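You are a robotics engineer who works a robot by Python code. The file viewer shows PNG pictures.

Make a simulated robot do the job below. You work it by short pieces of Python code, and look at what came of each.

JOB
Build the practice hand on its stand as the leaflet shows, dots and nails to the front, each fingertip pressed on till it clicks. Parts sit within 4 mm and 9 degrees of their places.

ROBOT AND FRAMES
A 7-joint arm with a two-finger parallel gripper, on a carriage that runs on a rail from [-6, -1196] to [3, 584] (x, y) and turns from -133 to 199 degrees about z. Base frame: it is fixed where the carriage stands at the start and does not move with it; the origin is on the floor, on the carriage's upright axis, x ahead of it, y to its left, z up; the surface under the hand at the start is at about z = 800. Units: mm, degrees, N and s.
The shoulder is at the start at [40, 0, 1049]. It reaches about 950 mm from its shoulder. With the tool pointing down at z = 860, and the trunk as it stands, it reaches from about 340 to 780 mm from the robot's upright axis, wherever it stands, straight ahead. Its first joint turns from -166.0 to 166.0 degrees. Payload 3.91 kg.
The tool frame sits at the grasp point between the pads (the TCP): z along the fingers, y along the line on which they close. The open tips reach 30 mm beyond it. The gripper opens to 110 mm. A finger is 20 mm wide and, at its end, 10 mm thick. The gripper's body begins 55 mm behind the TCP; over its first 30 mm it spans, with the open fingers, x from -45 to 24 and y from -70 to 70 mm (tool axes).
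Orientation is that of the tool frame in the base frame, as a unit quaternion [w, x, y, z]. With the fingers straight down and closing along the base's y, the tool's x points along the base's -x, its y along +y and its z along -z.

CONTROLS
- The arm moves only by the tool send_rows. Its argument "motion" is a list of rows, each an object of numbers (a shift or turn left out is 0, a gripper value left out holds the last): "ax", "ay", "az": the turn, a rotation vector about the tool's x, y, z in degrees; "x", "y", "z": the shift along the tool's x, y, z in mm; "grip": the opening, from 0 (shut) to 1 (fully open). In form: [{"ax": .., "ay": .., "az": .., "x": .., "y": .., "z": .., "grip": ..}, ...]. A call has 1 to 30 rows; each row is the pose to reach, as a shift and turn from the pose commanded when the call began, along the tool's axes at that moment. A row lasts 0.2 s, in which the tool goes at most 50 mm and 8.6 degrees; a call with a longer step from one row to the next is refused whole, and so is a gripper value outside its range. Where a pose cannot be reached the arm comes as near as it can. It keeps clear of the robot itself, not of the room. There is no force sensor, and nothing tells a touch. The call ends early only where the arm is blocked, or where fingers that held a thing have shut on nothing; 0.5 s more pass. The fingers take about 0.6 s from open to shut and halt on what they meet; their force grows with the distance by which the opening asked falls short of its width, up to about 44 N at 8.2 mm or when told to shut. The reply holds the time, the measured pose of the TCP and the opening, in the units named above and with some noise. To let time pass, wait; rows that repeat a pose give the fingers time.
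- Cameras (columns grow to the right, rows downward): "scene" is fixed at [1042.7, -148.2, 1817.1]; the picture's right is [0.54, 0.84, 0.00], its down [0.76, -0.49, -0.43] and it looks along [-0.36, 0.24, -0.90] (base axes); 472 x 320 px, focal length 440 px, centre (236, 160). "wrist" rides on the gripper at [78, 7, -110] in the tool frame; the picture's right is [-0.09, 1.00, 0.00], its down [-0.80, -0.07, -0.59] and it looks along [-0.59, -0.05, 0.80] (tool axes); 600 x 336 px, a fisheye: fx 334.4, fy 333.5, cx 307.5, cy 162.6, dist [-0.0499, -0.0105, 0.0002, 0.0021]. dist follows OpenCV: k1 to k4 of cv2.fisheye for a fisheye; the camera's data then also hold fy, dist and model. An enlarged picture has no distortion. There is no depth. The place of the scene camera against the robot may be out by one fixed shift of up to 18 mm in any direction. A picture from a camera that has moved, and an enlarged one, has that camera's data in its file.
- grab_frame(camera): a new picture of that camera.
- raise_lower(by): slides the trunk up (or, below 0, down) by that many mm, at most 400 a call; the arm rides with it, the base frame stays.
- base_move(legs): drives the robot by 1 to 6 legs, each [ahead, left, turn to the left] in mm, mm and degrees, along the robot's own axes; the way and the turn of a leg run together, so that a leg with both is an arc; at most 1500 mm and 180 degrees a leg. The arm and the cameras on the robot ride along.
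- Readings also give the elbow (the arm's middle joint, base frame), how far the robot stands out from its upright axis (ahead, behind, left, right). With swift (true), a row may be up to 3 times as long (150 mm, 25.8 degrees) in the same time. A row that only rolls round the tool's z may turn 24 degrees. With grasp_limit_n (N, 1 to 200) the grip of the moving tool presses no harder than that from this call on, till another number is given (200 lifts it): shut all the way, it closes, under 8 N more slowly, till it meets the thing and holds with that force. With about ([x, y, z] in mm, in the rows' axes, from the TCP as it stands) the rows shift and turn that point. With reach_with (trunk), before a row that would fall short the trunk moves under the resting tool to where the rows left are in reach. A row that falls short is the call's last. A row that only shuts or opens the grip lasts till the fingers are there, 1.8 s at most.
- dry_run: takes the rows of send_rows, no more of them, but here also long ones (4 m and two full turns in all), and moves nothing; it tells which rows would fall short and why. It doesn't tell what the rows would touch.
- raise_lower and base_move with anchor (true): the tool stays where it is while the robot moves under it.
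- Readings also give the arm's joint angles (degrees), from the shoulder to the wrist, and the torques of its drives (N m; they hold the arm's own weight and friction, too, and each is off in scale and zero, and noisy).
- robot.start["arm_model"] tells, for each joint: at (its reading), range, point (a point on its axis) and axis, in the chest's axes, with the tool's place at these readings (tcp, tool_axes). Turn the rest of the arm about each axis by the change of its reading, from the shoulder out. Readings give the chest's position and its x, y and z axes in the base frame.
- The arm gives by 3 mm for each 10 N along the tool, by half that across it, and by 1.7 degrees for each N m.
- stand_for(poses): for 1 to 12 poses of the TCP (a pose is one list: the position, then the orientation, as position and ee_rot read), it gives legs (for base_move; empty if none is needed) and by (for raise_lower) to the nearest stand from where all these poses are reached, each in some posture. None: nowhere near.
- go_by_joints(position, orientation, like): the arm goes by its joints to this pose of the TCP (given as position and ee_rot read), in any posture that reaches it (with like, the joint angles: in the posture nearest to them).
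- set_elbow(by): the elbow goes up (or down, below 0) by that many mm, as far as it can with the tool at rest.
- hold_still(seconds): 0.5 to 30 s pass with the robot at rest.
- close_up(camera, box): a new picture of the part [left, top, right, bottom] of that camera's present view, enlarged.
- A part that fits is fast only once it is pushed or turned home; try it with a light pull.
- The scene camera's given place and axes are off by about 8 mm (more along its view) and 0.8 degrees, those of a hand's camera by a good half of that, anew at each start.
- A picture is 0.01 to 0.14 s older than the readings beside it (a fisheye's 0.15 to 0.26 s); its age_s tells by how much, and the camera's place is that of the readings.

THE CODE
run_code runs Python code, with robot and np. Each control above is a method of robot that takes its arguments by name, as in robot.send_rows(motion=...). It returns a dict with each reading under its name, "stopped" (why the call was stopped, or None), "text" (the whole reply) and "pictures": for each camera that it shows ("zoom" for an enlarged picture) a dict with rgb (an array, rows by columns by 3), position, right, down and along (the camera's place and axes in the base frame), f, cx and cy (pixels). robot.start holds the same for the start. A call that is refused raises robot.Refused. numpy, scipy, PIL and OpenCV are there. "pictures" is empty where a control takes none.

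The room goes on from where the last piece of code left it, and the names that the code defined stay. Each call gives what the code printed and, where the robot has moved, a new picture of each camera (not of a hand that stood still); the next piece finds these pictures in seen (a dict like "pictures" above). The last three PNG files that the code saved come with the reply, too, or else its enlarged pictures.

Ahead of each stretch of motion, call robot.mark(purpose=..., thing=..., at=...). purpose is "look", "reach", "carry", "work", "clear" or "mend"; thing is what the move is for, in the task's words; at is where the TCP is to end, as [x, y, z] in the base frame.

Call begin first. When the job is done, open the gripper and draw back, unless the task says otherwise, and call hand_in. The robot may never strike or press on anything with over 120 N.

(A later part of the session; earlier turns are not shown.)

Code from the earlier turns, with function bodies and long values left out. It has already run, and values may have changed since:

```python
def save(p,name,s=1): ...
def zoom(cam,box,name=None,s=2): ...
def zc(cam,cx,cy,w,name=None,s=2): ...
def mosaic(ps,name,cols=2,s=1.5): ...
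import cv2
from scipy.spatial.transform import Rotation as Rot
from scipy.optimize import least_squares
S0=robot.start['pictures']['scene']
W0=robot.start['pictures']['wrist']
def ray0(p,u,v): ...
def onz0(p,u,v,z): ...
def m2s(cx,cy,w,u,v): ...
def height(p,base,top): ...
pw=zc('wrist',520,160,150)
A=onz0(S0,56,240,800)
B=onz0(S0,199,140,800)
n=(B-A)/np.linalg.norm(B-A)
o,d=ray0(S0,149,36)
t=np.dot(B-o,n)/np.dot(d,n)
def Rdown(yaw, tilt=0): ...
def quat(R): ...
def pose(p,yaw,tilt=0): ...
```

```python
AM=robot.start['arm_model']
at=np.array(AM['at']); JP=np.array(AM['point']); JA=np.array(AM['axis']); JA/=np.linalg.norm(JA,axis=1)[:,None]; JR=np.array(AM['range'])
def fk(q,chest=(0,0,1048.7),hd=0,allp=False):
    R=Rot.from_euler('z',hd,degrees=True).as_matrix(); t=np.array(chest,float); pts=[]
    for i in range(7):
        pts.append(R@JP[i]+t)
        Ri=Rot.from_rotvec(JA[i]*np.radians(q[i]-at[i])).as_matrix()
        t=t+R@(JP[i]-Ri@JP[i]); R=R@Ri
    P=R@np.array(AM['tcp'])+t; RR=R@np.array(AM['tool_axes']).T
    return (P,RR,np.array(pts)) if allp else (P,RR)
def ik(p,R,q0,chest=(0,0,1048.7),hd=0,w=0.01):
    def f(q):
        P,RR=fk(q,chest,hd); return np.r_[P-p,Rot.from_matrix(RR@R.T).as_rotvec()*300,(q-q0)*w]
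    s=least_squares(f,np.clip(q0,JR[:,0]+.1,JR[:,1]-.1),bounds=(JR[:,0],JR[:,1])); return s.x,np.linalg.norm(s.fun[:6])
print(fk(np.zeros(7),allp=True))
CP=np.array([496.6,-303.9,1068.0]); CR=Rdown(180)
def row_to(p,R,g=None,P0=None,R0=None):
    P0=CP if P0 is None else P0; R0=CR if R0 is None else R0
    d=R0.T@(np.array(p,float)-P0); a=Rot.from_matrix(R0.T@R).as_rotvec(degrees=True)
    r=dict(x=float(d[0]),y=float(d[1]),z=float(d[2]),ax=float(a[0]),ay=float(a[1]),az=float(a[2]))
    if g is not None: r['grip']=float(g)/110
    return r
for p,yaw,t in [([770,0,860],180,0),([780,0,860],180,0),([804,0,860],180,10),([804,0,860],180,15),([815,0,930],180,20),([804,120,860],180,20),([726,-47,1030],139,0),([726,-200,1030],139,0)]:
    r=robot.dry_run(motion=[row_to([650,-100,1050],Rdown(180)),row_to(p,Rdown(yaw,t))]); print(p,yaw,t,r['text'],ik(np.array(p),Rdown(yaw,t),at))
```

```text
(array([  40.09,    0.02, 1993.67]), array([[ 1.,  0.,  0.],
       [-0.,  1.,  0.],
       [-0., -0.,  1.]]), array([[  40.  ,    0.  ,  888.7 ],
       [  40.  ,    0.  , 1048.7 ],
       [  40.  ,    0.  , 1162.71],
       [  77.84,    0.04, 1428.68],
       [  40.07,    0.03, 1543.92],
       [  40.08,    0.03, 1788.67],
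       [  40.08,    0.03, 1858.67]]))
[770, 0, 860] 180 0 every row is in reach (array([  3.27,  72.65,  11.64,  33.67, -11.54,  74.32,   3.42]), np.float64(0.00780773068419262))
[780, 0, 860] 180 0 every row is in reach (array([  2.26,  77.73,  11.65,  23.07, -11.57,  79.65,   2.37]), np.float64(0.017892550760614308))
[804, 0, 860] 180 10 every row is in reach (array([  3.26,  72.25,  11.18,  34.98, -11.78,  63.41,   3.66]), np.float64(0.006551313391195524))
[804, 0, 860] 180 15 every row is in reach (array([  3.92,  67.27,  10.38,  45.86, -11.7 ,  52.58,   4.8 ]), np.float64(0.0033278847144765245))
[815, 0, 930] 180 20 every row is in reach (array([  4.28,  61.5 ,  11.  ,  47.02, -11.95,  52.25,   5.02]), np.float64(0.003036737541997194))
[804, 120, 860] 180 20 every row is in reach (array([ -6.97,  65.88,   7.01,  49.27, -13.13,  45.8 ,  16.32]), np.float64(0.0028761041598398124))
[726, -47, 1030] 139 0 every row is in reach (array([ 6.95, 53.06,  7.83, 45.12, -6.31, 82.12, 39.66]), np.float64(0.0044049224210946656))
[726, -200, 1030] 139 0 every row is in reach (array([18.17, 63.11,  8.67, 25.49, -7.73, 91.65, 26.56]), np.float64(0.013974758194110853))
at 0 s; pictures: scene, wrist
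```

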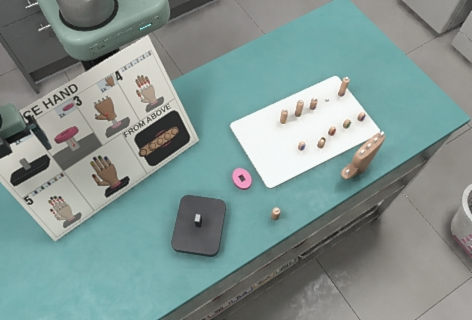

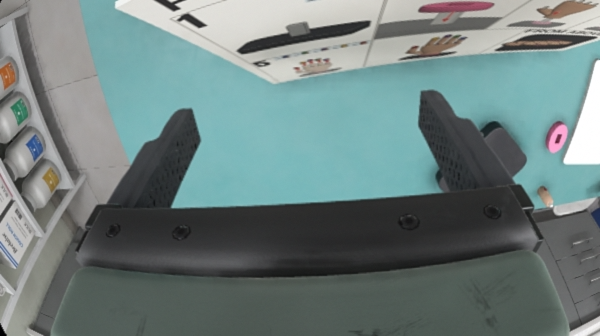

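```python
PICS={}
def keep(name,p):
    PICS[name]=p; return p
keep('w0_ring',zoom('wrist',[532,112,582,162])); keep('w0_thumb',zoom('wrist',[520,172,570,222]))
keep('w0_L',zoom('wrist',[160,100,210,150])); keep('w0_R',zoom('wrist',[405,85,455,135]))
keep('w0_LL',zoom('wrist',[100,100,215,215])); keep('w0_RR',zoom('wrist',[405,85,520,200]))
for n,c in dict(ring=(242,178),peg=(198,220),thumb=(275,213),palm=(371,143),palmth=(350,172),f1=(292,113),f2=(322,100),f3=(344,88),t1=(311,143),t2=(340,128),t3=(355,120)).items():
    keep('s0_'+n,zc('scene',*c,45))
keep('s0_stand',zc('scene',198,224,100))
robot.mark(purpose='reach',thing='pink ring',at=[680,104,834])
r=robot.raise_lower(by=70); print(r['text'])
r=robot.base_move(legs=[[0,180,0]]); print(r['text'])
W=r['pictures']['wrist']; print({k:(v.tolist() if hasattr(v,'tolist') else v) for k,v in W.items() if k!='rgb'})
```

```text
clock: 1.4
position: [496.1, -303.3, 1136.6]
ee_rot: [0.0, 0.0, 1.0, 0.0]
grip_width: 110.0
joint angles: [44.9, 26.8, 15.8, 86.2, -7.6, 68.1, -27.9]
joint torques: [0.02, -15.59, 1.61, -7.13, -0.33, 0.05, -0.1]
elbow: [192.3, -134.5, 1444.1]
trunk travel left (down, up): [-564.0, 26.0]
robot x, y, heading: [-1.0, 2.0, -0.0]
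stands out: [549.0, 209.0, 795.0, 1406.0]
chest position: [0.2, 0.6, 1119.2]
chest axes: [[1.0, 0.0, 0.0], [0.0, 1.0, 0.0], [0.0, 0.0, 1.0]]
clock: 3.1
position: [498.3, -119.8, 1138.2]
ee_rot: [0.0, -0.002, 1.0, 0.001]
grip_width: 110.0
joint angles: [45.0, 26.7, 15.8, 86.2, -7.6, 68.1, -27.9]
joint torques: [0.35, -15.58, 1.2, -7.23, -0.38, 0.08, -0.03]
elbow: [193.8, 45.8, 1443.2]
trunk travel left (down, up): [-564.0, 26.0]
robot x, y, heading: [-2.6, 181.8, 0.6]
stands out: [550.0, 209.0, 614.0, 1588.0]
chest position: [2.1, 182.3, 1118.0]
chest axes: [[1.0, 0.0057, -0.0002], [-0.0057, 1.0, -0.0002], [0.0002, 0.0002, 1.0]]
Traceback (most recent call last):
  File "code8", line 13, in <module>
    W=r['pictures']['wrist']; print({k:(v.tolist() if hasattr(v,'tolist') else v) for k,v in W.items() if k!='rgb'})
      ~~~~~~~~~~~~~^^^^^^^^^
KeyError: 'wrist'
at 3 s; pictures: scene, wrist, 074_zoom.png, 075_zoom.png, 076_zoom.png
```

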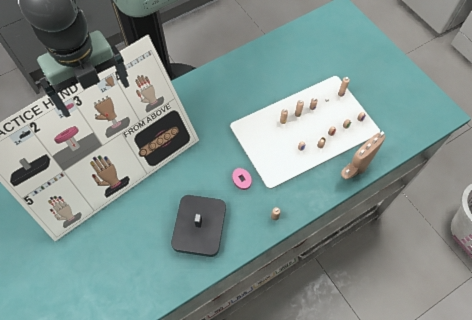

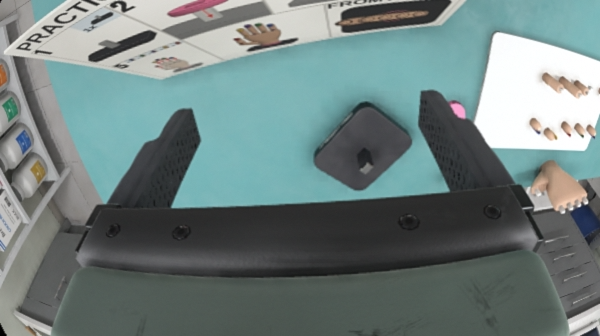

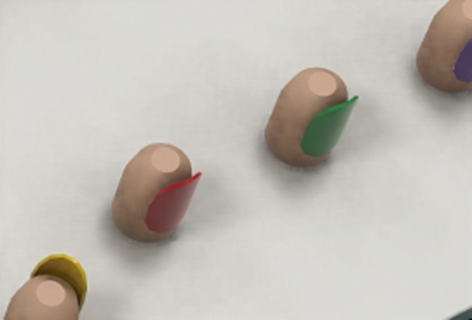

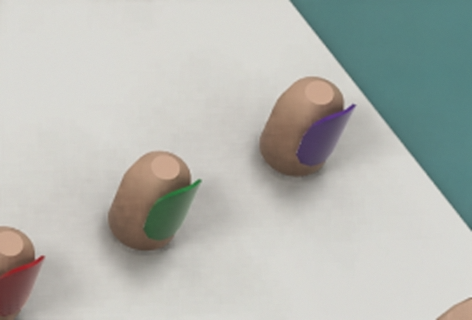

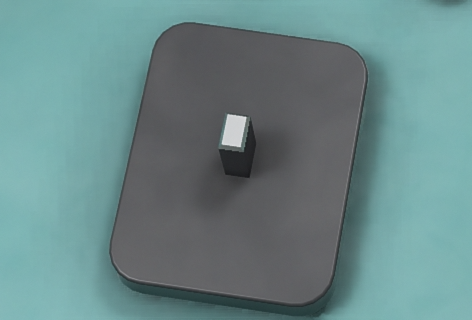

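```python
def zw(cx,cy,w,name=None,s=1.5):
    return zoom('wrist',[max(0,cx-w/2),max(0,cy-w/2),min(600,cx+w/2),min(336,cy+w/2)],name,s)
def info(p): print({k:(v.tolist() if hasattr(v,'tolist') else v) for k,v in p.items() if k!='rgb'})
info(seen['wrist'])
mosaic([keep('w1_stand',zw(362,145,110)),keep('w1_peg',zw(365,160,45)),keep('w1_palm',zw(555,188,75)),keep('w1_tray',zw(555,105,90))],'a.png',s=1.2)
keep('w1_side',zw(335,128,60,'b.png'))
mosaic([keep('s1_grip',zc('scene',95,85,100)),zc('scene',28,158,90),keep('s1_gripL',zc('scene',70,100,45)),keep('s1_gripR',zc('scene',122,75,45))],'c.png')
```

```text
{'position': [421.6, -113.2, 1246.5], 'right': [0.0817, 0.9966, -0.0004], 'down': [0.8017, -0.0654, 0.594], 'along': [0.5921, -0.0488, -0.8044], 'f': 334.4, 'cx': 307.5, 'cy': 162.6, 'fy': 333.5, 'dist': [-0.0499, -0.0105, 0.0002, 0.0021], 'model': 'fisheye', 'age_s': 0.223}
Traceback (most recent call last):
  File "code9", line 7, in <module>
    mosaic([keep('s1_grip',zc('scene',95,85,100)),zc('scene',28,158,90),keep('s1_gripL',zc('scene',70,100,45)),keep('s1_gripR',zc('scene',122,75,45))],'c.png')
                                                  ~~^^^^^^^^^^^^^^^^^^^
  File "code2", line 7, in zc
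    return zoom(cam,[cx-w/2,cy-h/2,cx+w/2,cy+h/2],name,s)
  File "code2", line 2, in zoom
    r=robot.close_up(camera=cam,box=list(box)); p=r['pictures']['zoom']
Refused: -17.0 is not a number from 0 to 472
at 3 s; pictures: a.png, b.png
```

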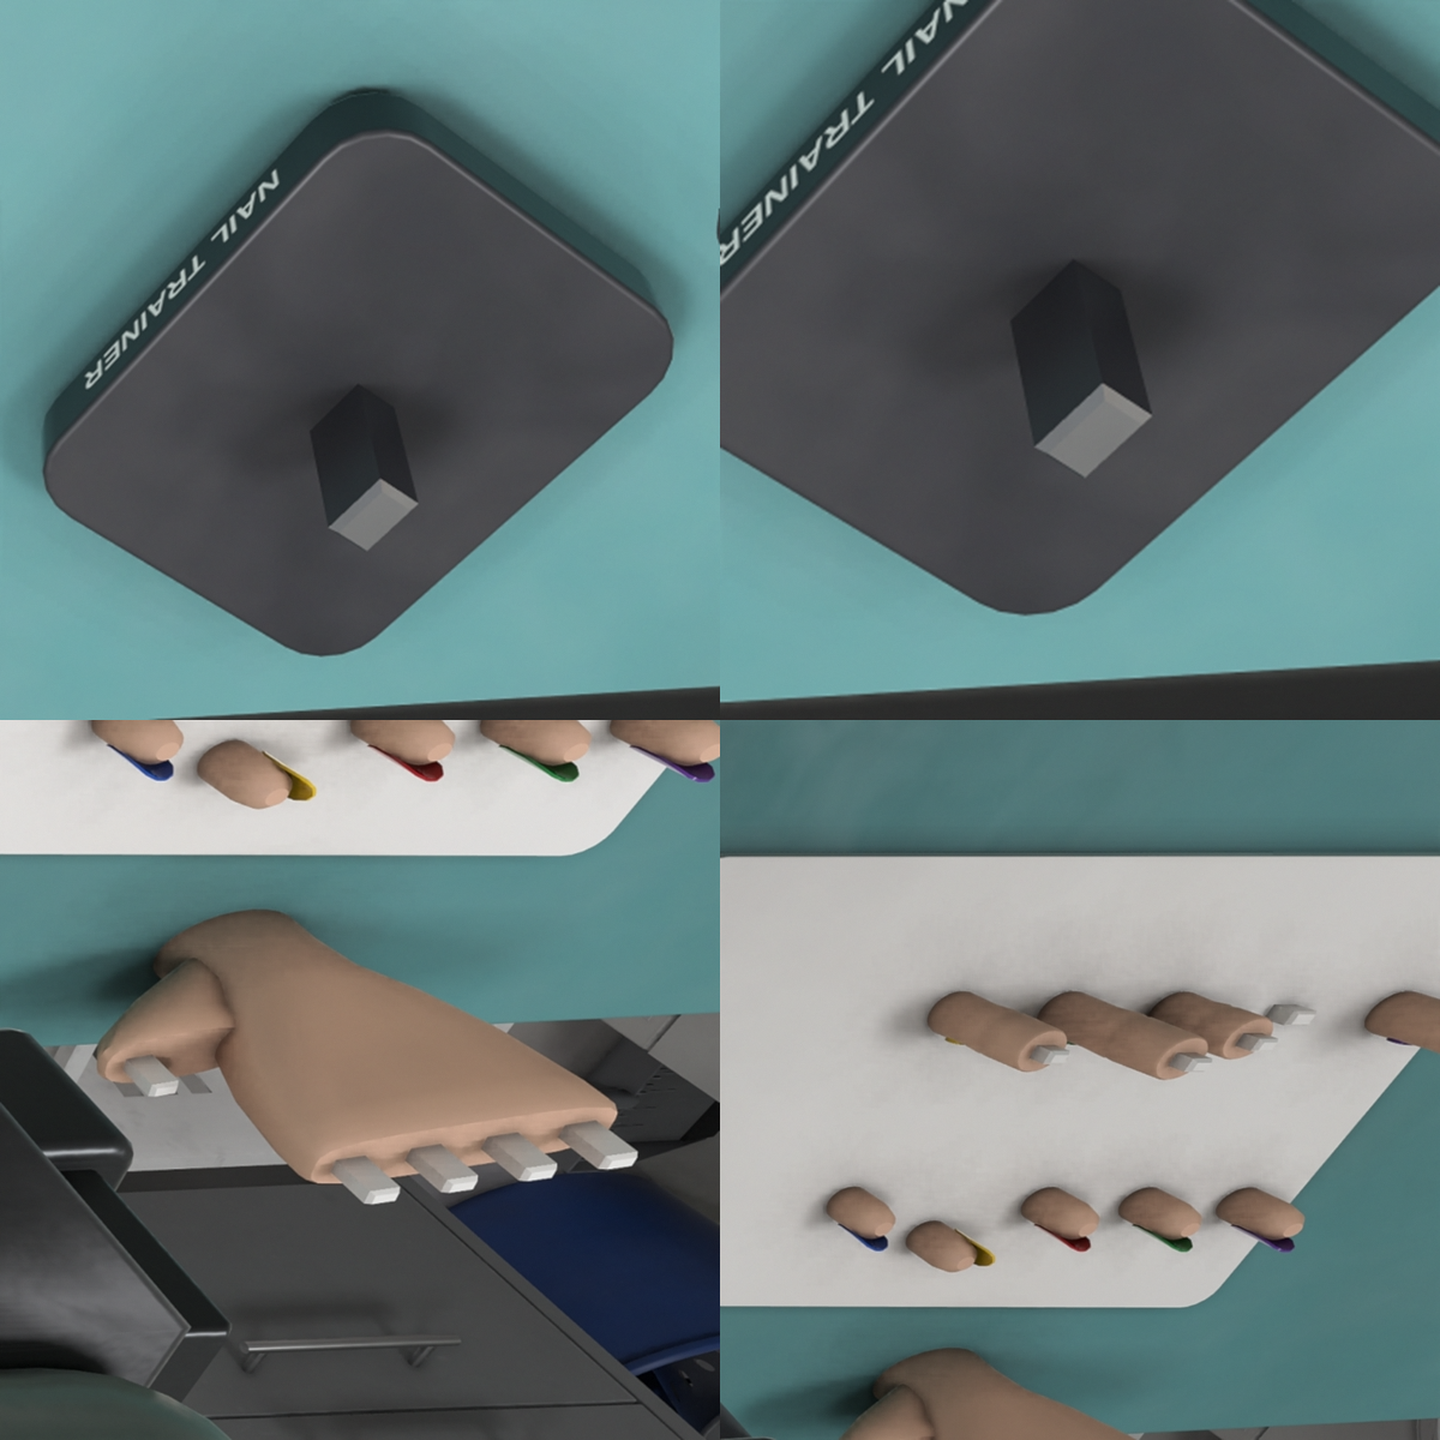

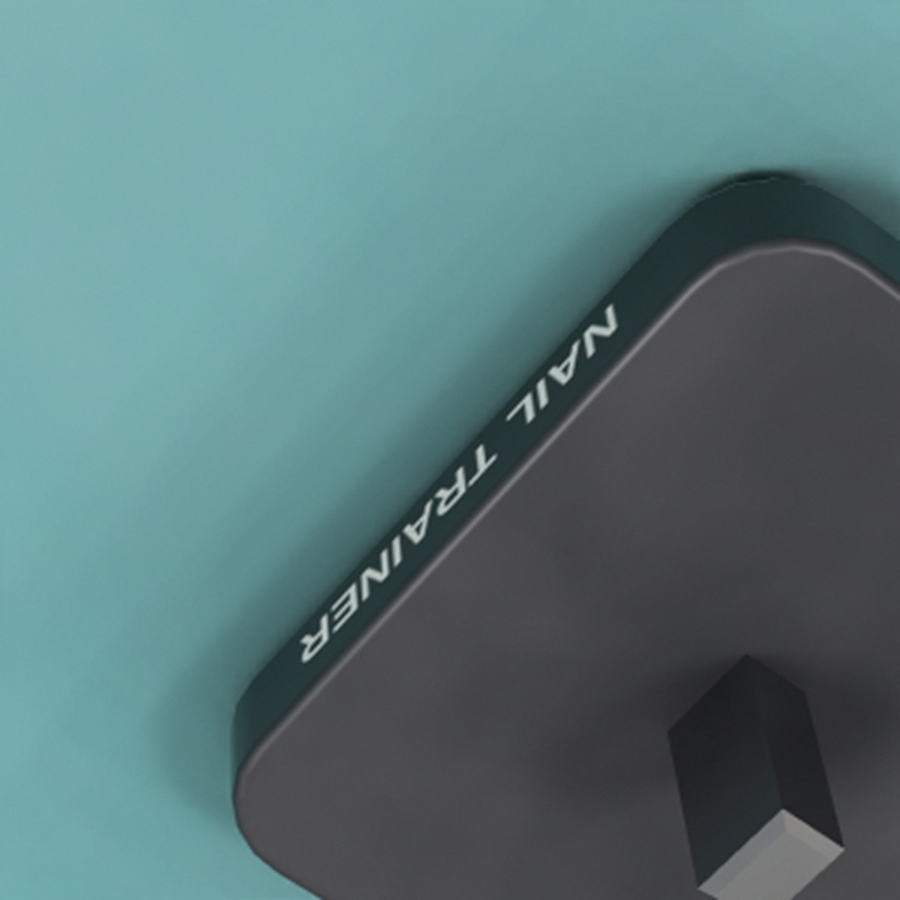

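```python
def avgzoom(cam,box,n=6):
    ps=[zoom(cam,box) for i in range(n)]; p=dict(ps[0]); p['rgb']=np.mean([q['rgb'] for q in ps],0).round().astype(np.uint8); return p
def zs(cx,cy,w,n=4):
    h=w*320/472; return avgzoom('scene',[max(0,cx-w/2),max(0,cy-h/2),min(472,cx+w/2),min(320,cy+h/2)],n)
def gam(p,g=0.5):
    q=dict(p); q['rgb']=(255*(p['rgb']/255.)**g).astype(np.uint8); return q
mosaic([gam(zs(30,168,55)),gam(zs(24,133,40)),gam(zs(157,138,75)),gam(zs(115,186,45))],'a.png')
mosaic([zs(221,215,30),zs(219,235,30),gam(zs(160,150,45)),gam(zs(155,122,45))],'b.png')
mosaic([keep('s1_grip',zs(95,75,130)),keep('s1_gripL',zs(70,100,45)),keep('s1_gripR',zs(122,75,45))],'c.png')
```

```text
at 3 s; pictures: a.png, b.png, c.png
```

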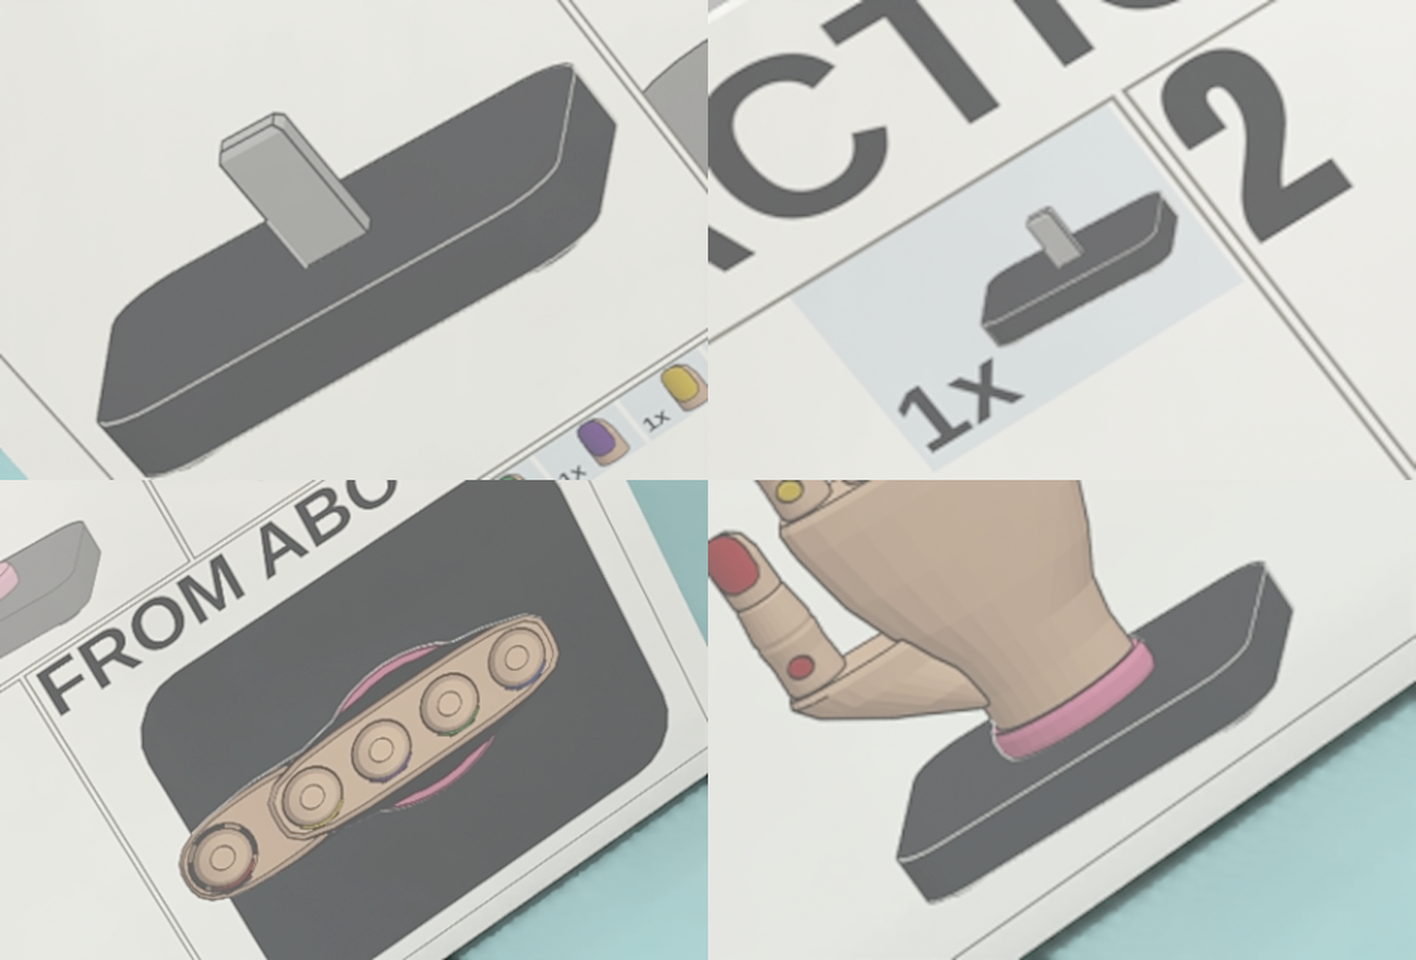

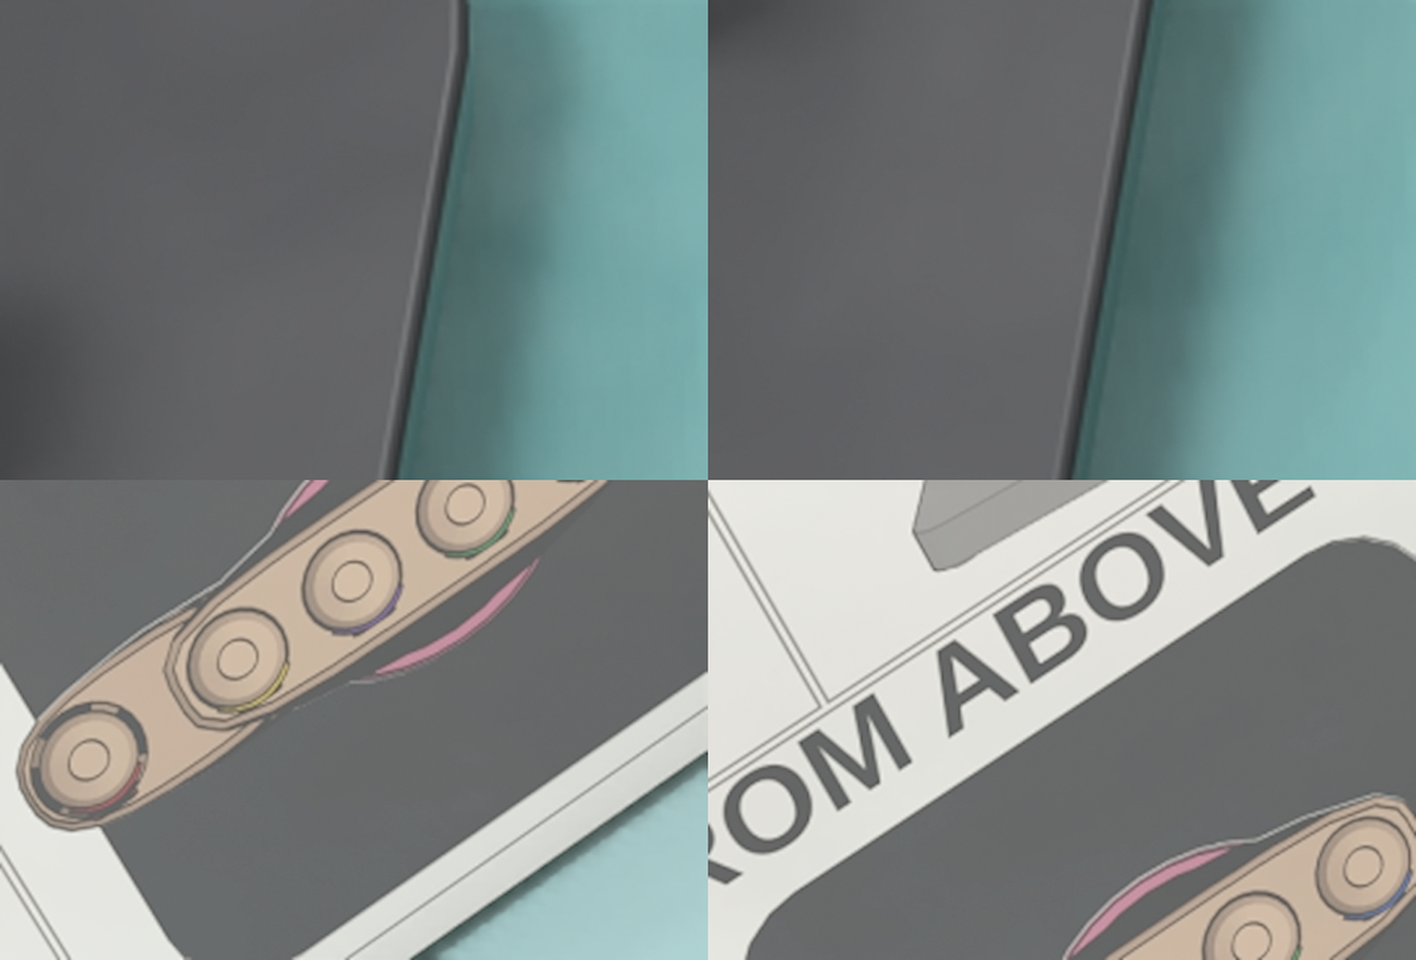

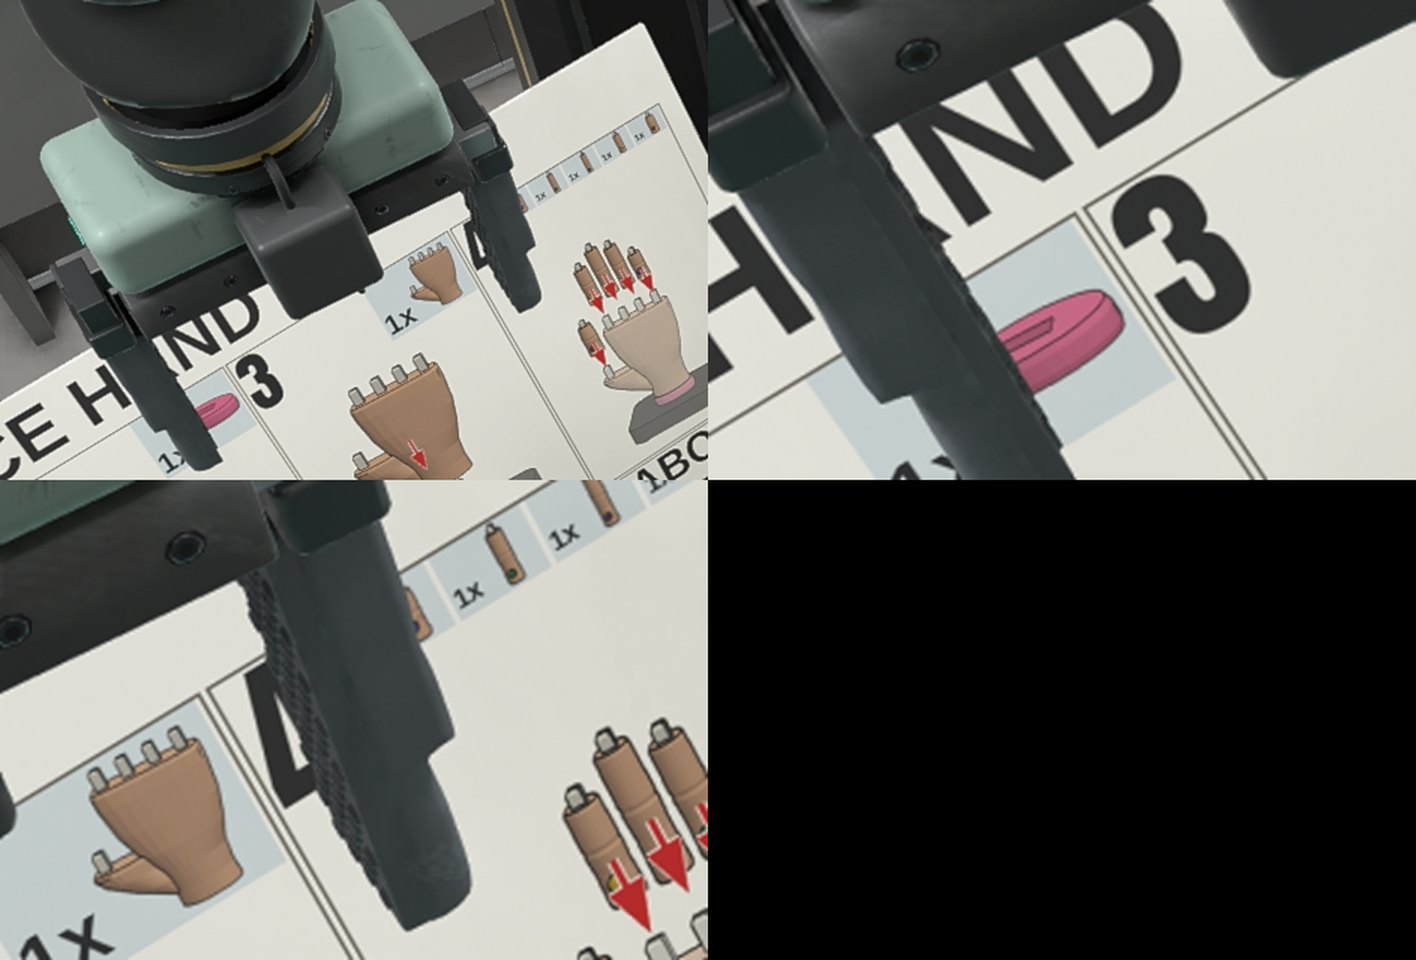

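```python
from scipy.spatial.transform import Slerp
from scipy.ndimage import map_coordinates, gaussian_filter, gaussian_filter1d
_r=np.array([-0.0886,0.99607,0]); _a=np.array([-0.99607*0.5942,-0.0886*0.5942,0.8043]); _r/=np.linalg.norm(_r); _a/=np.linalg.norm(_a)
MR=np.c_[_r,np.cross(_a,_r),_a]; MP=np.array([78,7,-110.])
def camR(p):
    M=np.c_[p['right'],p['down'],p['along']]; u,s,v=np.linalg.svd(M); return u@v
def toolpose(p):
    R=camR(p)@MR.T; return np.array(p['position'])-R@MP,R
def now():
    return toolpose(robot.grab_frame(camera='wrist')['pictures']['wrist'])
def ypr(R):
    y=R[:,1]; yaw=np.degrees(np.arctan2(y[1],y[0]))+90
    e=Rot.from_matrix(Rdown(yaw).T@R).as_euler('XYZ',degrees=True); return np.array([yaw%360,-e[1],e[0]])
LOG=[]
def plan(P0,R0,wps,g0=None,v=42,w=7.5,sm=1.0):
    # wps: list of (p,R,g[,v]); returns smooth list of poses
    Ps=[np.array(P0,float)];Rs=[R0];Gs=[g0];T=[0]
    for wp in wps:
        p,R,g=wp[:3]; vv=wp[3] if len(wp)>3 else v
        d=np.linalg.norm(np.array(p)-Ps[-1]); a=Rot.from_matrix(Rs[-1].T@R).magnitude()*57.3
        T.append(T[-1]+max(d/vv,a/w,0.05)); Ps.append(np.array(p,float)); Rs.append(R); Gs.append(Gs[-1] if g is None else g)
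    T=np.array(T); n=int(np.ceil(T[-1]+2*sm-1e-6)); n=max(n,1)
    sl=Slerp(T,Rot.from_matrix(Rs)); Ps=np.array(Ps); out=[]
    for t in np.linspace(-sm,T[-1]+sm,n+1)[1:]:
        tt=np.clip(t+np.linspace(-sm,sm,21),0,T[-1])
        p=np.array([np.interp(tt,T,Ps[:,k]).mean() for k in range(3)]); R=sl(tt).mean().as_matrix()
        out.append((p,R,None if g0 is None else np.interp(tt,T,Gs).mean()))
    return out
def go(wps,grip=None,v=42,w=7.5,sm=1.0,dry=False,**kw):
    P0,R0=now(); ps=plan(P0,R0,wps,None,v,w,sm); r=None
    while ps:
        ch,ps=ps[:30],ps[30:]
        rows=[row_to(p,R,grip,P0,R0) for p,R,g in ch]
        if dry:
            print(len(rows)+len(ps),robot.dry_run(motion=rows)['text']); return
        r=robot.send_rows(motion=rows,**kw); P0,R0=ch[-1][:2]
        if r['stopped']: print('STOPPED',r['stopped']); break
    report(r,wps[-1][0]); return r
def report(r,tgt=None):
    P,R=now(); LOG.append((P,R,{k:v for k,v in r.items() if k!='pictures'}))
    print('t',r['clock'],'P',P,'ypr',ypr(R),'err',None if tgt is None else P-np.array(tgt),'read',r['position'],'grip',r['grip_width'],'\n q',r['joint angles'],'tq',r['joint torques'],'elbow',r['elbow'],'chest',r['chest position'])
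robot.mark(purpose='reach',thing='pink ring',at=[680,104,832])
wp=[([660,85,980],Rdown(177),None),([680,104,885],Rdown(177),None)]
go(wp,grip=64,dry=True)
r=go(wp,grip=64)
```

```text
12 every row is in reach
t 6.5 P [680.63 104.23 886.49] ypr [176.96   0.12   0.22] err [0.63 0.23 1.49] read [681.7, 104.3, 886.9] grip 64.3 
 q [14.0, 58.1, 11.9, 71.7, -13.2, 51.3, 4.0] tq [-0.03, -21.25, 2.01, -6.24, -0.29, 0.08, -0.12] elbow [376.7, 108.5, 1287.8] chest [2.0, 182.7, 1118.0]
at 7 s; pictures: scene, wrist
```

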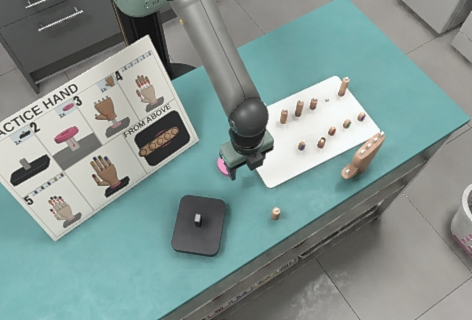

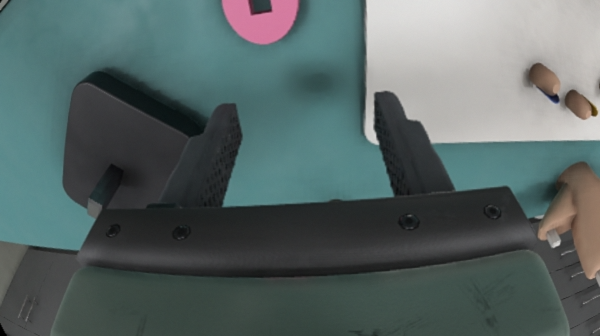

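```python
a=keep('w2_ring',zoom('wrist',[215,0,305,60])); info(a); print(a['rgb'].shape); save(a,'a.png',2)
mosaic([keep('s2_ring',zs(228,167,45)),zs(198,220,45),zs(275,213,45),zs(371,143,45)],'b.png')
mosaic([keep('w2_peg',zw(105,188,70)),keep('w2_tips',zw(560,92,78)),keep('w2_L',zw(222,128,70)),keep('w2_R',zw(392,118,70))],'c.png',s=1.2)
for n,c in dict(peg=(198,220),thumb=(275,213),palm=(371,143),f2=(322,100),t2=(340,128)).items():
    p=zc('scene',*c,45); print(n,cv2.phaseCorrelate(p['rgb'].mean(2),PICS['s0_'+n]['rgb'].mean(2)))
```

```text
{'position': [602.9, 115.8, 996.3], 'right': [0.1414, 0.9899, -0.0037], 'down': [0.7951, -0.1113, 0.5962], 'along': [0.5898, -0.0872, -0.8029], 'f': 1940.7, 'cx': 614.6, 'cy': 1151.2, 'age_s': 0.219}
(600, 600, 3)
peg ((0.017652892367806317, -0.008474354495547232), 0.8676268448438412)
thumb ((0.008036669872865332, -0.03370553336023363), 1.0900184126922645)
palm ((0.0014823930077341174, 0.0006932836386113195), 1.061876536172552)
f2 ((-0.012756816753011435, 0.03679318723627034), 0.9258887384319299)
t2 ((-2.9195980999929816e-05, 0.007591408101092156), 0.9794503204622468)
at 7 s; pictures: a.png, b.png, c.png
```

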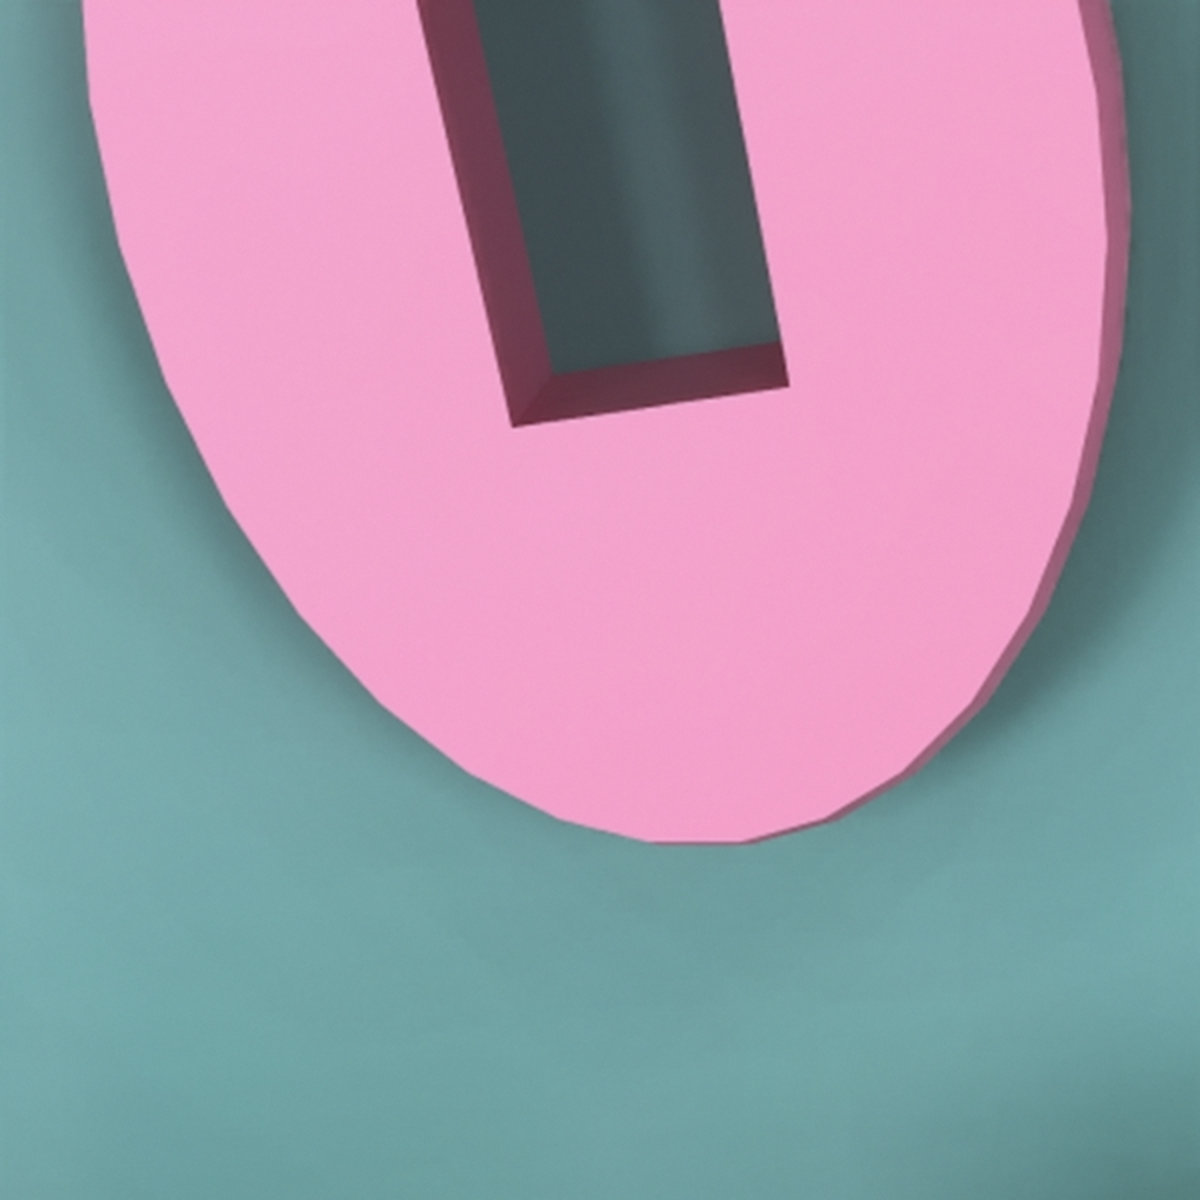

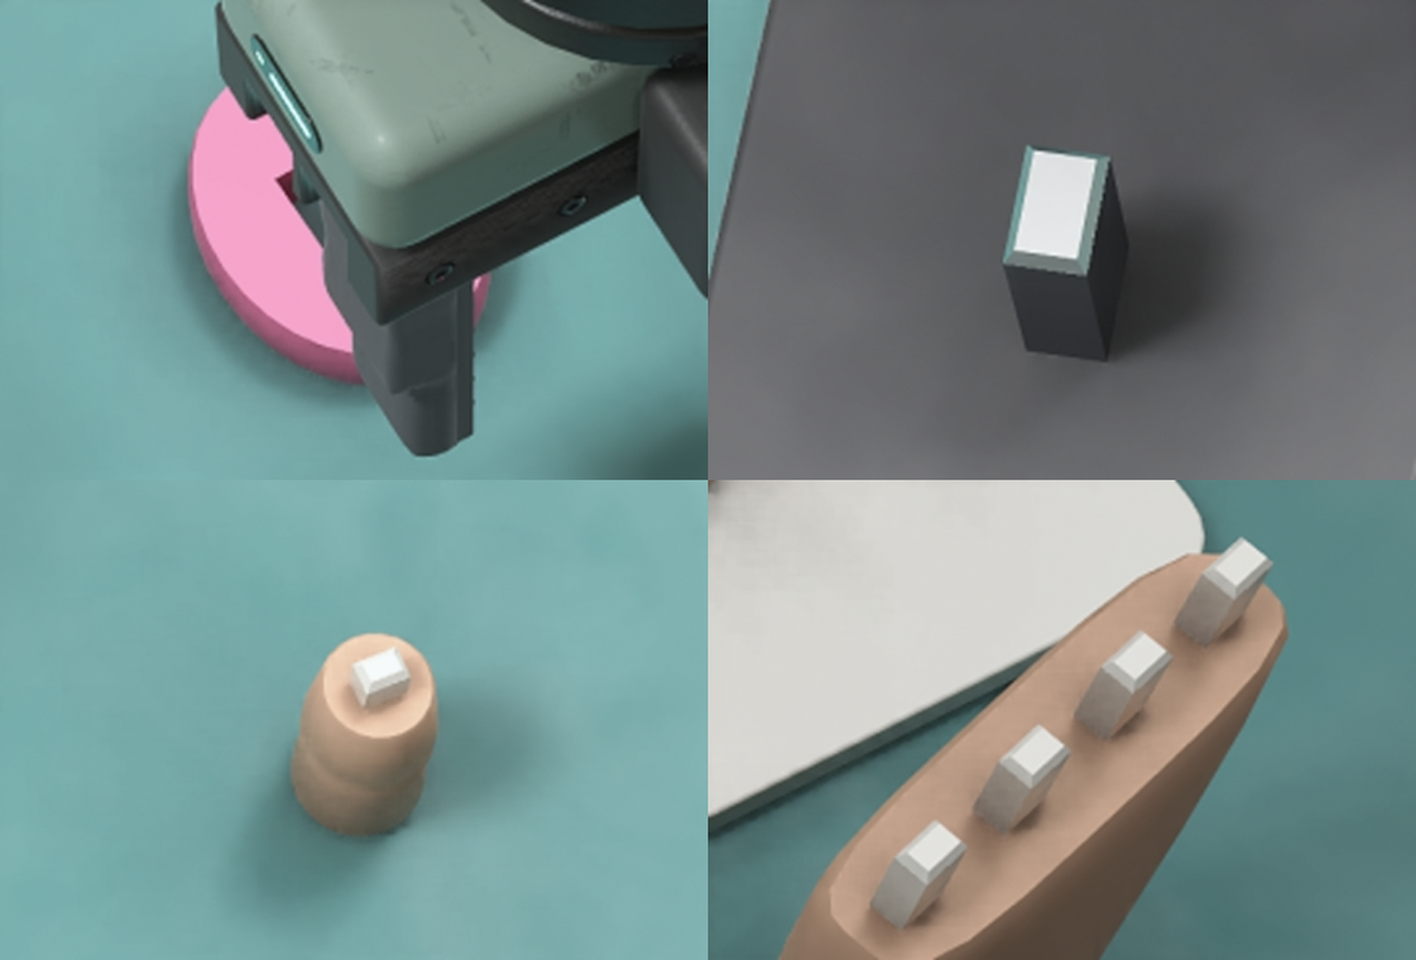

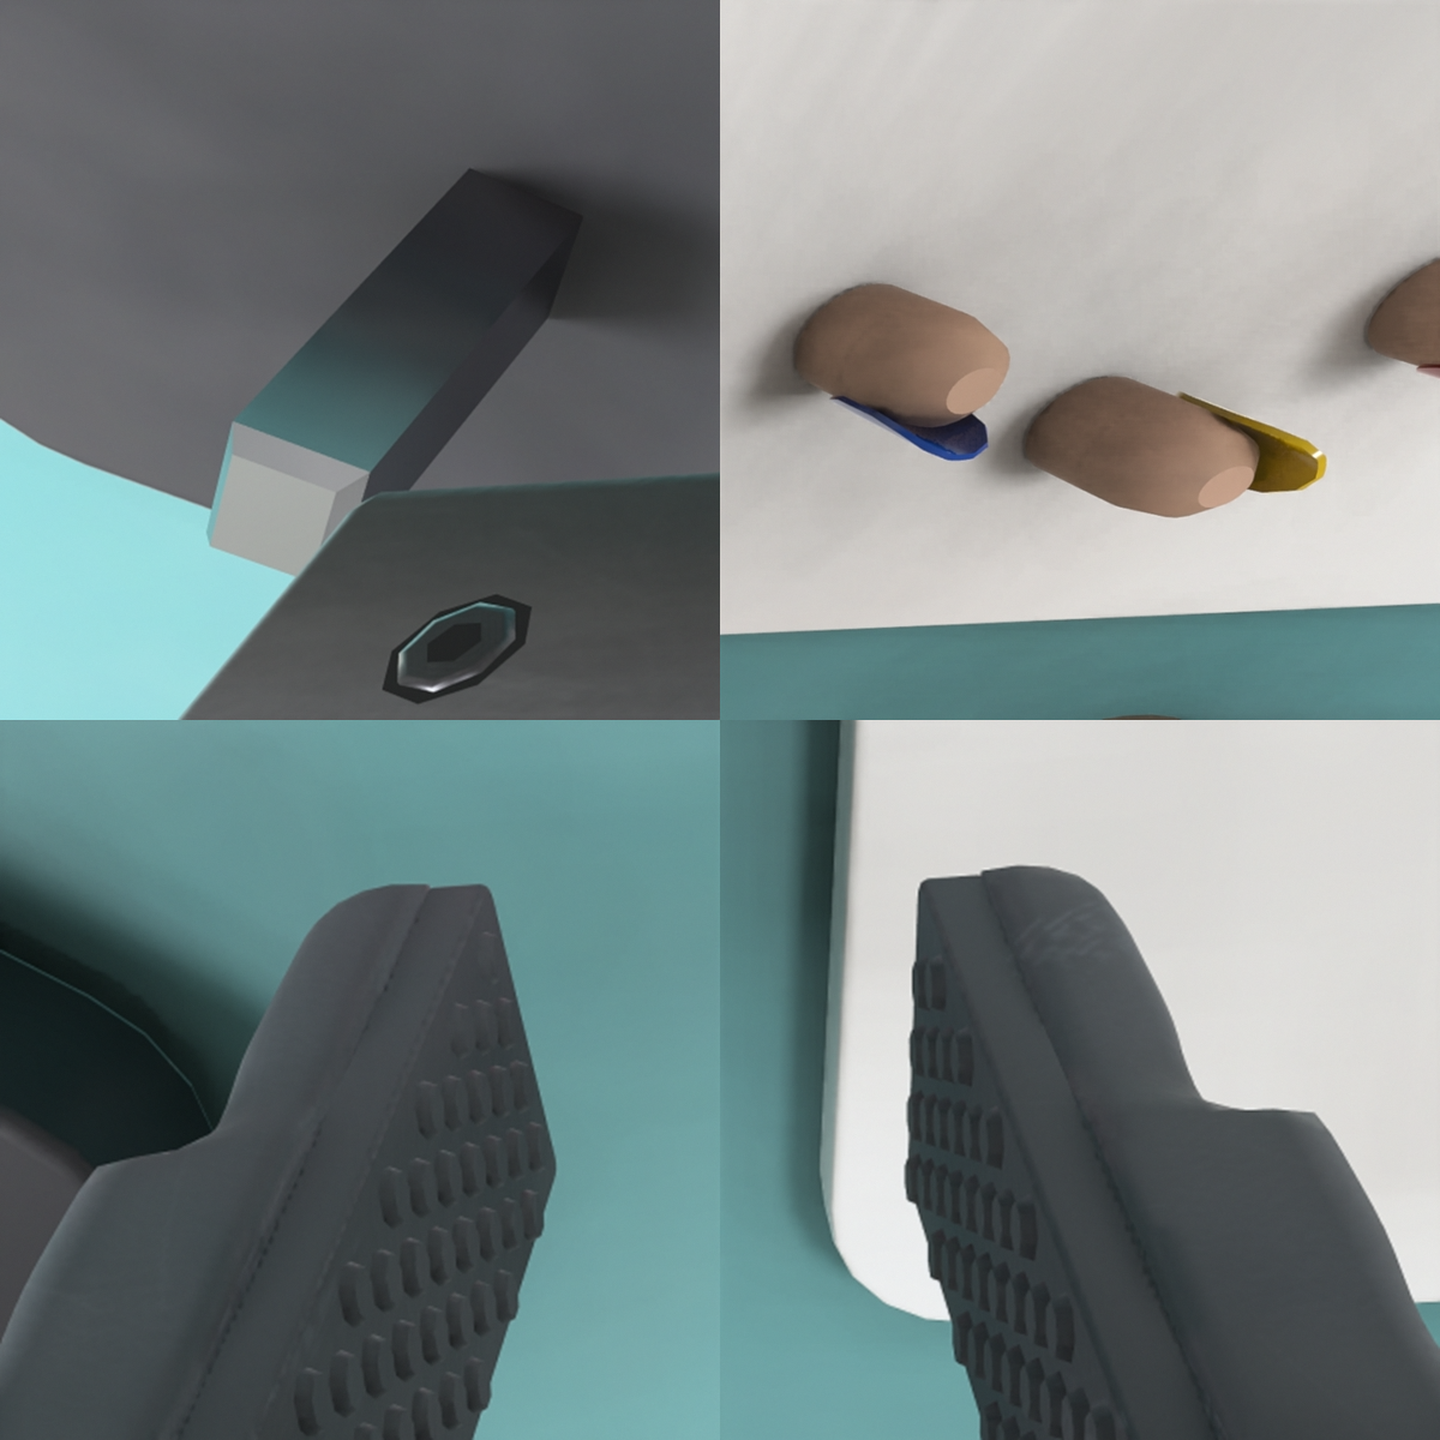

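```python
TH={'wp':np.zeros(3),'wr':np.zeros(3),'sp':np.zeros(3),'sr':np.zeros(3)}
PRI={'wp':(np.zeros(3),np.ones(3)*4),'wr':(np.zeros(3),np.ones(3)*0.45),'sp':(np.zeros(3),np.ones(3)*14),'sr':(np.zeros(3),np.ones(3)*0.8)}
def addpar(n,v,s):
    TH[n]=np.array(v,float); PRI[n]=(np.array(v,float),np.ones(len(v))*np.array(s,float))
def is_scene(p): return p['position'][2]>1700
def rv(v): return cv2.Rodrigues(np.radians(np.array(v,float)))[0]
def cam(p,th=None,frame='base'):
    th=th or TH
    if '_R' not in p: p['_R']=camR(p); p['_T']=toolpose(p)
    if is_scene(p): return np.array(p['position'])+th['sp'], p['_R']@rv(th['sr'])
    o=MP+th['wp']; R=MR@rv(th['wr'])
    if frame=='tool': return o,R
    P,RT=p['_T']
    k=p.get('pose')
    if k in th: P=P+th[k][:3]; RT=rv(th[k][3:])@RT
    return P+RT@o,RT@R
def proj(p,X,th=None,frame='base'):
    o,R=cam(p,th,frame); c=(np.array(X)-o)@R
    return c[...,:2]/c[...,2:]*p['f']+np.array([p['cx'],p['cy']])   # pixel-edge coords
def ray(p,u,v,frame='base'):
    o,R=cam(p,None,frame); d=R@np.array([(u-p['cx'])/p['f'],(v-p['cy'])/p['f'],1]); return o,d/np.linalg.norm(d)
def onz(p,u,v,z,frame='base',ax=2):
    o,d=ray(p,u,v,frame); return o+d*(z-o[ax])/d[ax]
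SG=np.array([[1,1],[-1,1],[-1,-1],[1,-1.]])
def Rz(a):
    c,s=np.cos(np.radians(a)),np.sin(np.radians(a)); return np.array([[c,-s,0],[s,c,0],[0,0,1]])
def pegV(pos,yaw,d):
    a,b,c,h,L=d
    V=np.r_[np.c_[SG*[a-c,b-c],np.zeros(4)],np.c_[SG*[a,b],-h*np.ones(4)],np.c_[SG*[a,b],-L*np.ones(4)]]
    return V@Rz(yaw).T+pos
FACES=[[0,1,2,3]]+[[i,4+i,4+(i+1)%4,(i+1)%4] for i in range(4)]+[[4+i,8+i,8+(i+1)%4,4+(i+1)%4] for i in range(4)]
OBS={}
def ptobs(key,pic,fn,idx,uv,sig=1.0,frame='base'):
    OBS[key]=dict(kind='pt',pic=pic,fn=fn,idx=np.array(idx),uv=np.array(uv,float),sig=sig,frame=frame)
def resid(o,th):
    if o['kind']=='fn': return o['fn'](th)
    q=proj(PICS[o['pic']],o['fn'](th),th,o['frame'])
    if o['kind']=='pt': return ((q[o['idx']]-o['uv'])/o['sig']).ravel()
    a=q[o['idx'][:,0]];b=q[o['idx'][:,1]]; t=b-a; t/=np.linalg.norm(t,axis=1)[:,None]; e=o['uv']-a
    return (t[:,0]*e[:,1]-t[:,1]*e[:,0])/o['sig']
def solve(free=None,keys=None,show=True,showobs=True):
    free=free or list(TH); keys=keys or list(OBS)
    sz=np.cumsum([0]+[len(TH[k]) for k in free])
    def un(x):
        th=dict(TH); th.update({k:x[sz[i]:sz[i+1]] for i,k in enumerate(free)}); return th
    def f(x):
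        th=un(x); r=np.concatenate([resid(OBS[k],th) for k in keys]); r=np.sign(r)*np.sqrt(2*2.25*(np.sqrt(1+r*r/2.25)-1))
        return np.concatenate([r]+[(th[k]-PRI[k][0])/PRI[k][1] for k in free])
    x0=np.concatenate([TH[k] for k in free])
    s=least_squares(lambda d:f(x0+d-1),np.ones(len(x0)),diff_step=1e-5,max_nfev=40); TH.update(un(x0+s.x-1))
    sd=np.sqrt(np.diag(np.linalg.inv(s.jac.T@s.jac)))
    for i,k in enumerate(free):
        if show is True or (show and k in show): print(k,TH[k],'+-',sd[sz[i]:sz[i+1]])
    if showobs: print({k:round(float(np.sqrt(np.mean(resid(OBS[k],TH)**2))),2) for k in keys})
addpar('st',[726,-47,862,139],[30,30,30,10]); addpar('std',[9,6,1.2,2,44],[1,1,1,1,5])
stV=lambda th:pegV(th['st'][:3],th['st'][3],th['std'])
for k in ['s0_peg','w1_peg','w2_peg']:
    print(k,(proj(PICS[k],stV(TH))*(1.5 if k[0]=='s' else 1.2)).round().tolist())
for k,uv,y in [('w2_L',(490,884-720),-32.1),('w2_L',(557,1170-720),-32.1),('w2_R',(919-720,879-720),32.1),('w2_R',(909-720,1188-720),32.1)]:
    print(k,onz(PICS[k],uv[0]/1.2,uv[1]/1.2,30,'tool'))
```

```text
s0_peg [[329.0, 108.0], [309.0, 210.0], [375.0, 219.0], [394.0, 117.0], [323.0, 104.0], [301.0, 221.0], [382.0, 232.0], [404.0, 115.0], [346.0, 195.0], [325.0, 309.0], [403.0, 320.0], [424.0, 206.0]]
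w1_peg [[402.0, 403.0], [343.0, 459.0], [382.0, 483.0], [441.0, 429.0], [400.0, 389.0], [332.0, 453.0], [381.0, 484.0], [449.0, 421.0], [366.0, 259.0], [304.0, 321.0], [350.0, 350.0], [412.0, 289.0]]
w2_peg [[319.0, 466.0], [293.0, 561.0], [398.0, 597.0], [428.0, 505.0], [320.0, 438.0], [291.0, 548.0], [420.0, 592.0], [455.0, 487.0], [551.0, 172.0], [516.0, 276.0], [623.0, 319.0], [661.0, 218.0]]
w2_L [ 12.92 -32.77  30.  ]
w2_L [ -6.33 -32.89  30.  ]
w2_R [12.69 32.4  30.  ]
w2_R [-7.33 32.48 30.  ]
at 7 s; pictures: none, as the robot has not moved
```

```python
def pk(key,pic,fn,d,sig=1.0,frame='base',s=None,mod=True):
    sc=is_scene(PICS[pic]); s=s or (1.5 if sc else 1.2); H,W=PICS[pic]['rgb'].shape[:2]
    uv=np.array(list(d.values()),float)/s
    if mod: uv=uv%[W,H]
    ptobs(key,pic,fn,list(d),uv,sig,frame)
pk('st_s0','s0_peg',stV,{0:(1034,151),1:(1014,251),2:(1079,259),3:(1097,159),4:(1027,145),5:(1003,264),6:(1087,276),7:(1111,157),9:(1026,351),10:(1107,361),11:(1129,245)})
pk('st_w1','w1_peg',stV,{4:(1104,382),5:(1035,446),7:(1152,415),2:(1085,478),8:(1074,260),9:(1011,321),11:(1121,290)})
pk('st_w2','w2_peg',stV,{0:(231,454),1:(210,545),3:(335,492),4:(233,421),7:(369,471),5:(206,534),8:(471,168),11:(583,215),10:(549,317)})
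# pads: half width, tip z, y offset
addpar('pad',[10,30,0.3],[0.5,0.4,0.5])
def padV(g):
    def f(th):
        a,z,o=th['pad']; y=g/2+o
        return np.array([[a,-y,z],[-a,-y,z],[a,y,z],[-a,y,z],[a,-y,z-30],[-a,-y,z-30],[a,y,z-30],[-a,y,z-30]])
    return f
pk('pad2L','w2_L',padV(64),{0:(490,884),1:(557,1170)},3,'tool'); pk('pad2R','w2_R',padV(64),{2:(919,879),3:(911,1188)},3,'tool')
solve()
mosaic([PICS['w0_L'],PICS['w0_R'],PICS['w0_ring'],PICS['w0_thumb']],'a.png',s=1.2)
mosaic([PICS['w1_palm']],'b.png',cols=1,s=2.4)
```

```text
wp [-3.19  1.72  0.41] +- [0.99 0.42 1.82]
wr [-0.05 -0.49 -0.32] +- [0.11 0.14 0.13]
sp [ -4.04  -5.75 -18.2 ] +- [5.69 4.5  6.46]
sr [ 0.56  0.01 -0.08] +- [0.24 0.27 0.36]
st [725.28 -52.94 864.24 138.88] +- [1.01 0.82 1.83 0.26]
std [ 9.    5.99  1.46  2.26 41.87] +- [0.06 0.04 0.05 0.1  0.18]
pad [ 9.8  29.98  0.58] +- [0.17 0.4  0.41]
{'st_s0': 0.41, 'st_w1': 0.58, 'st_w2': 0.67, 'pad2L': 0.71, 'pad2R': 0.67}
at 7 s; pictures: a.png, b.png
```

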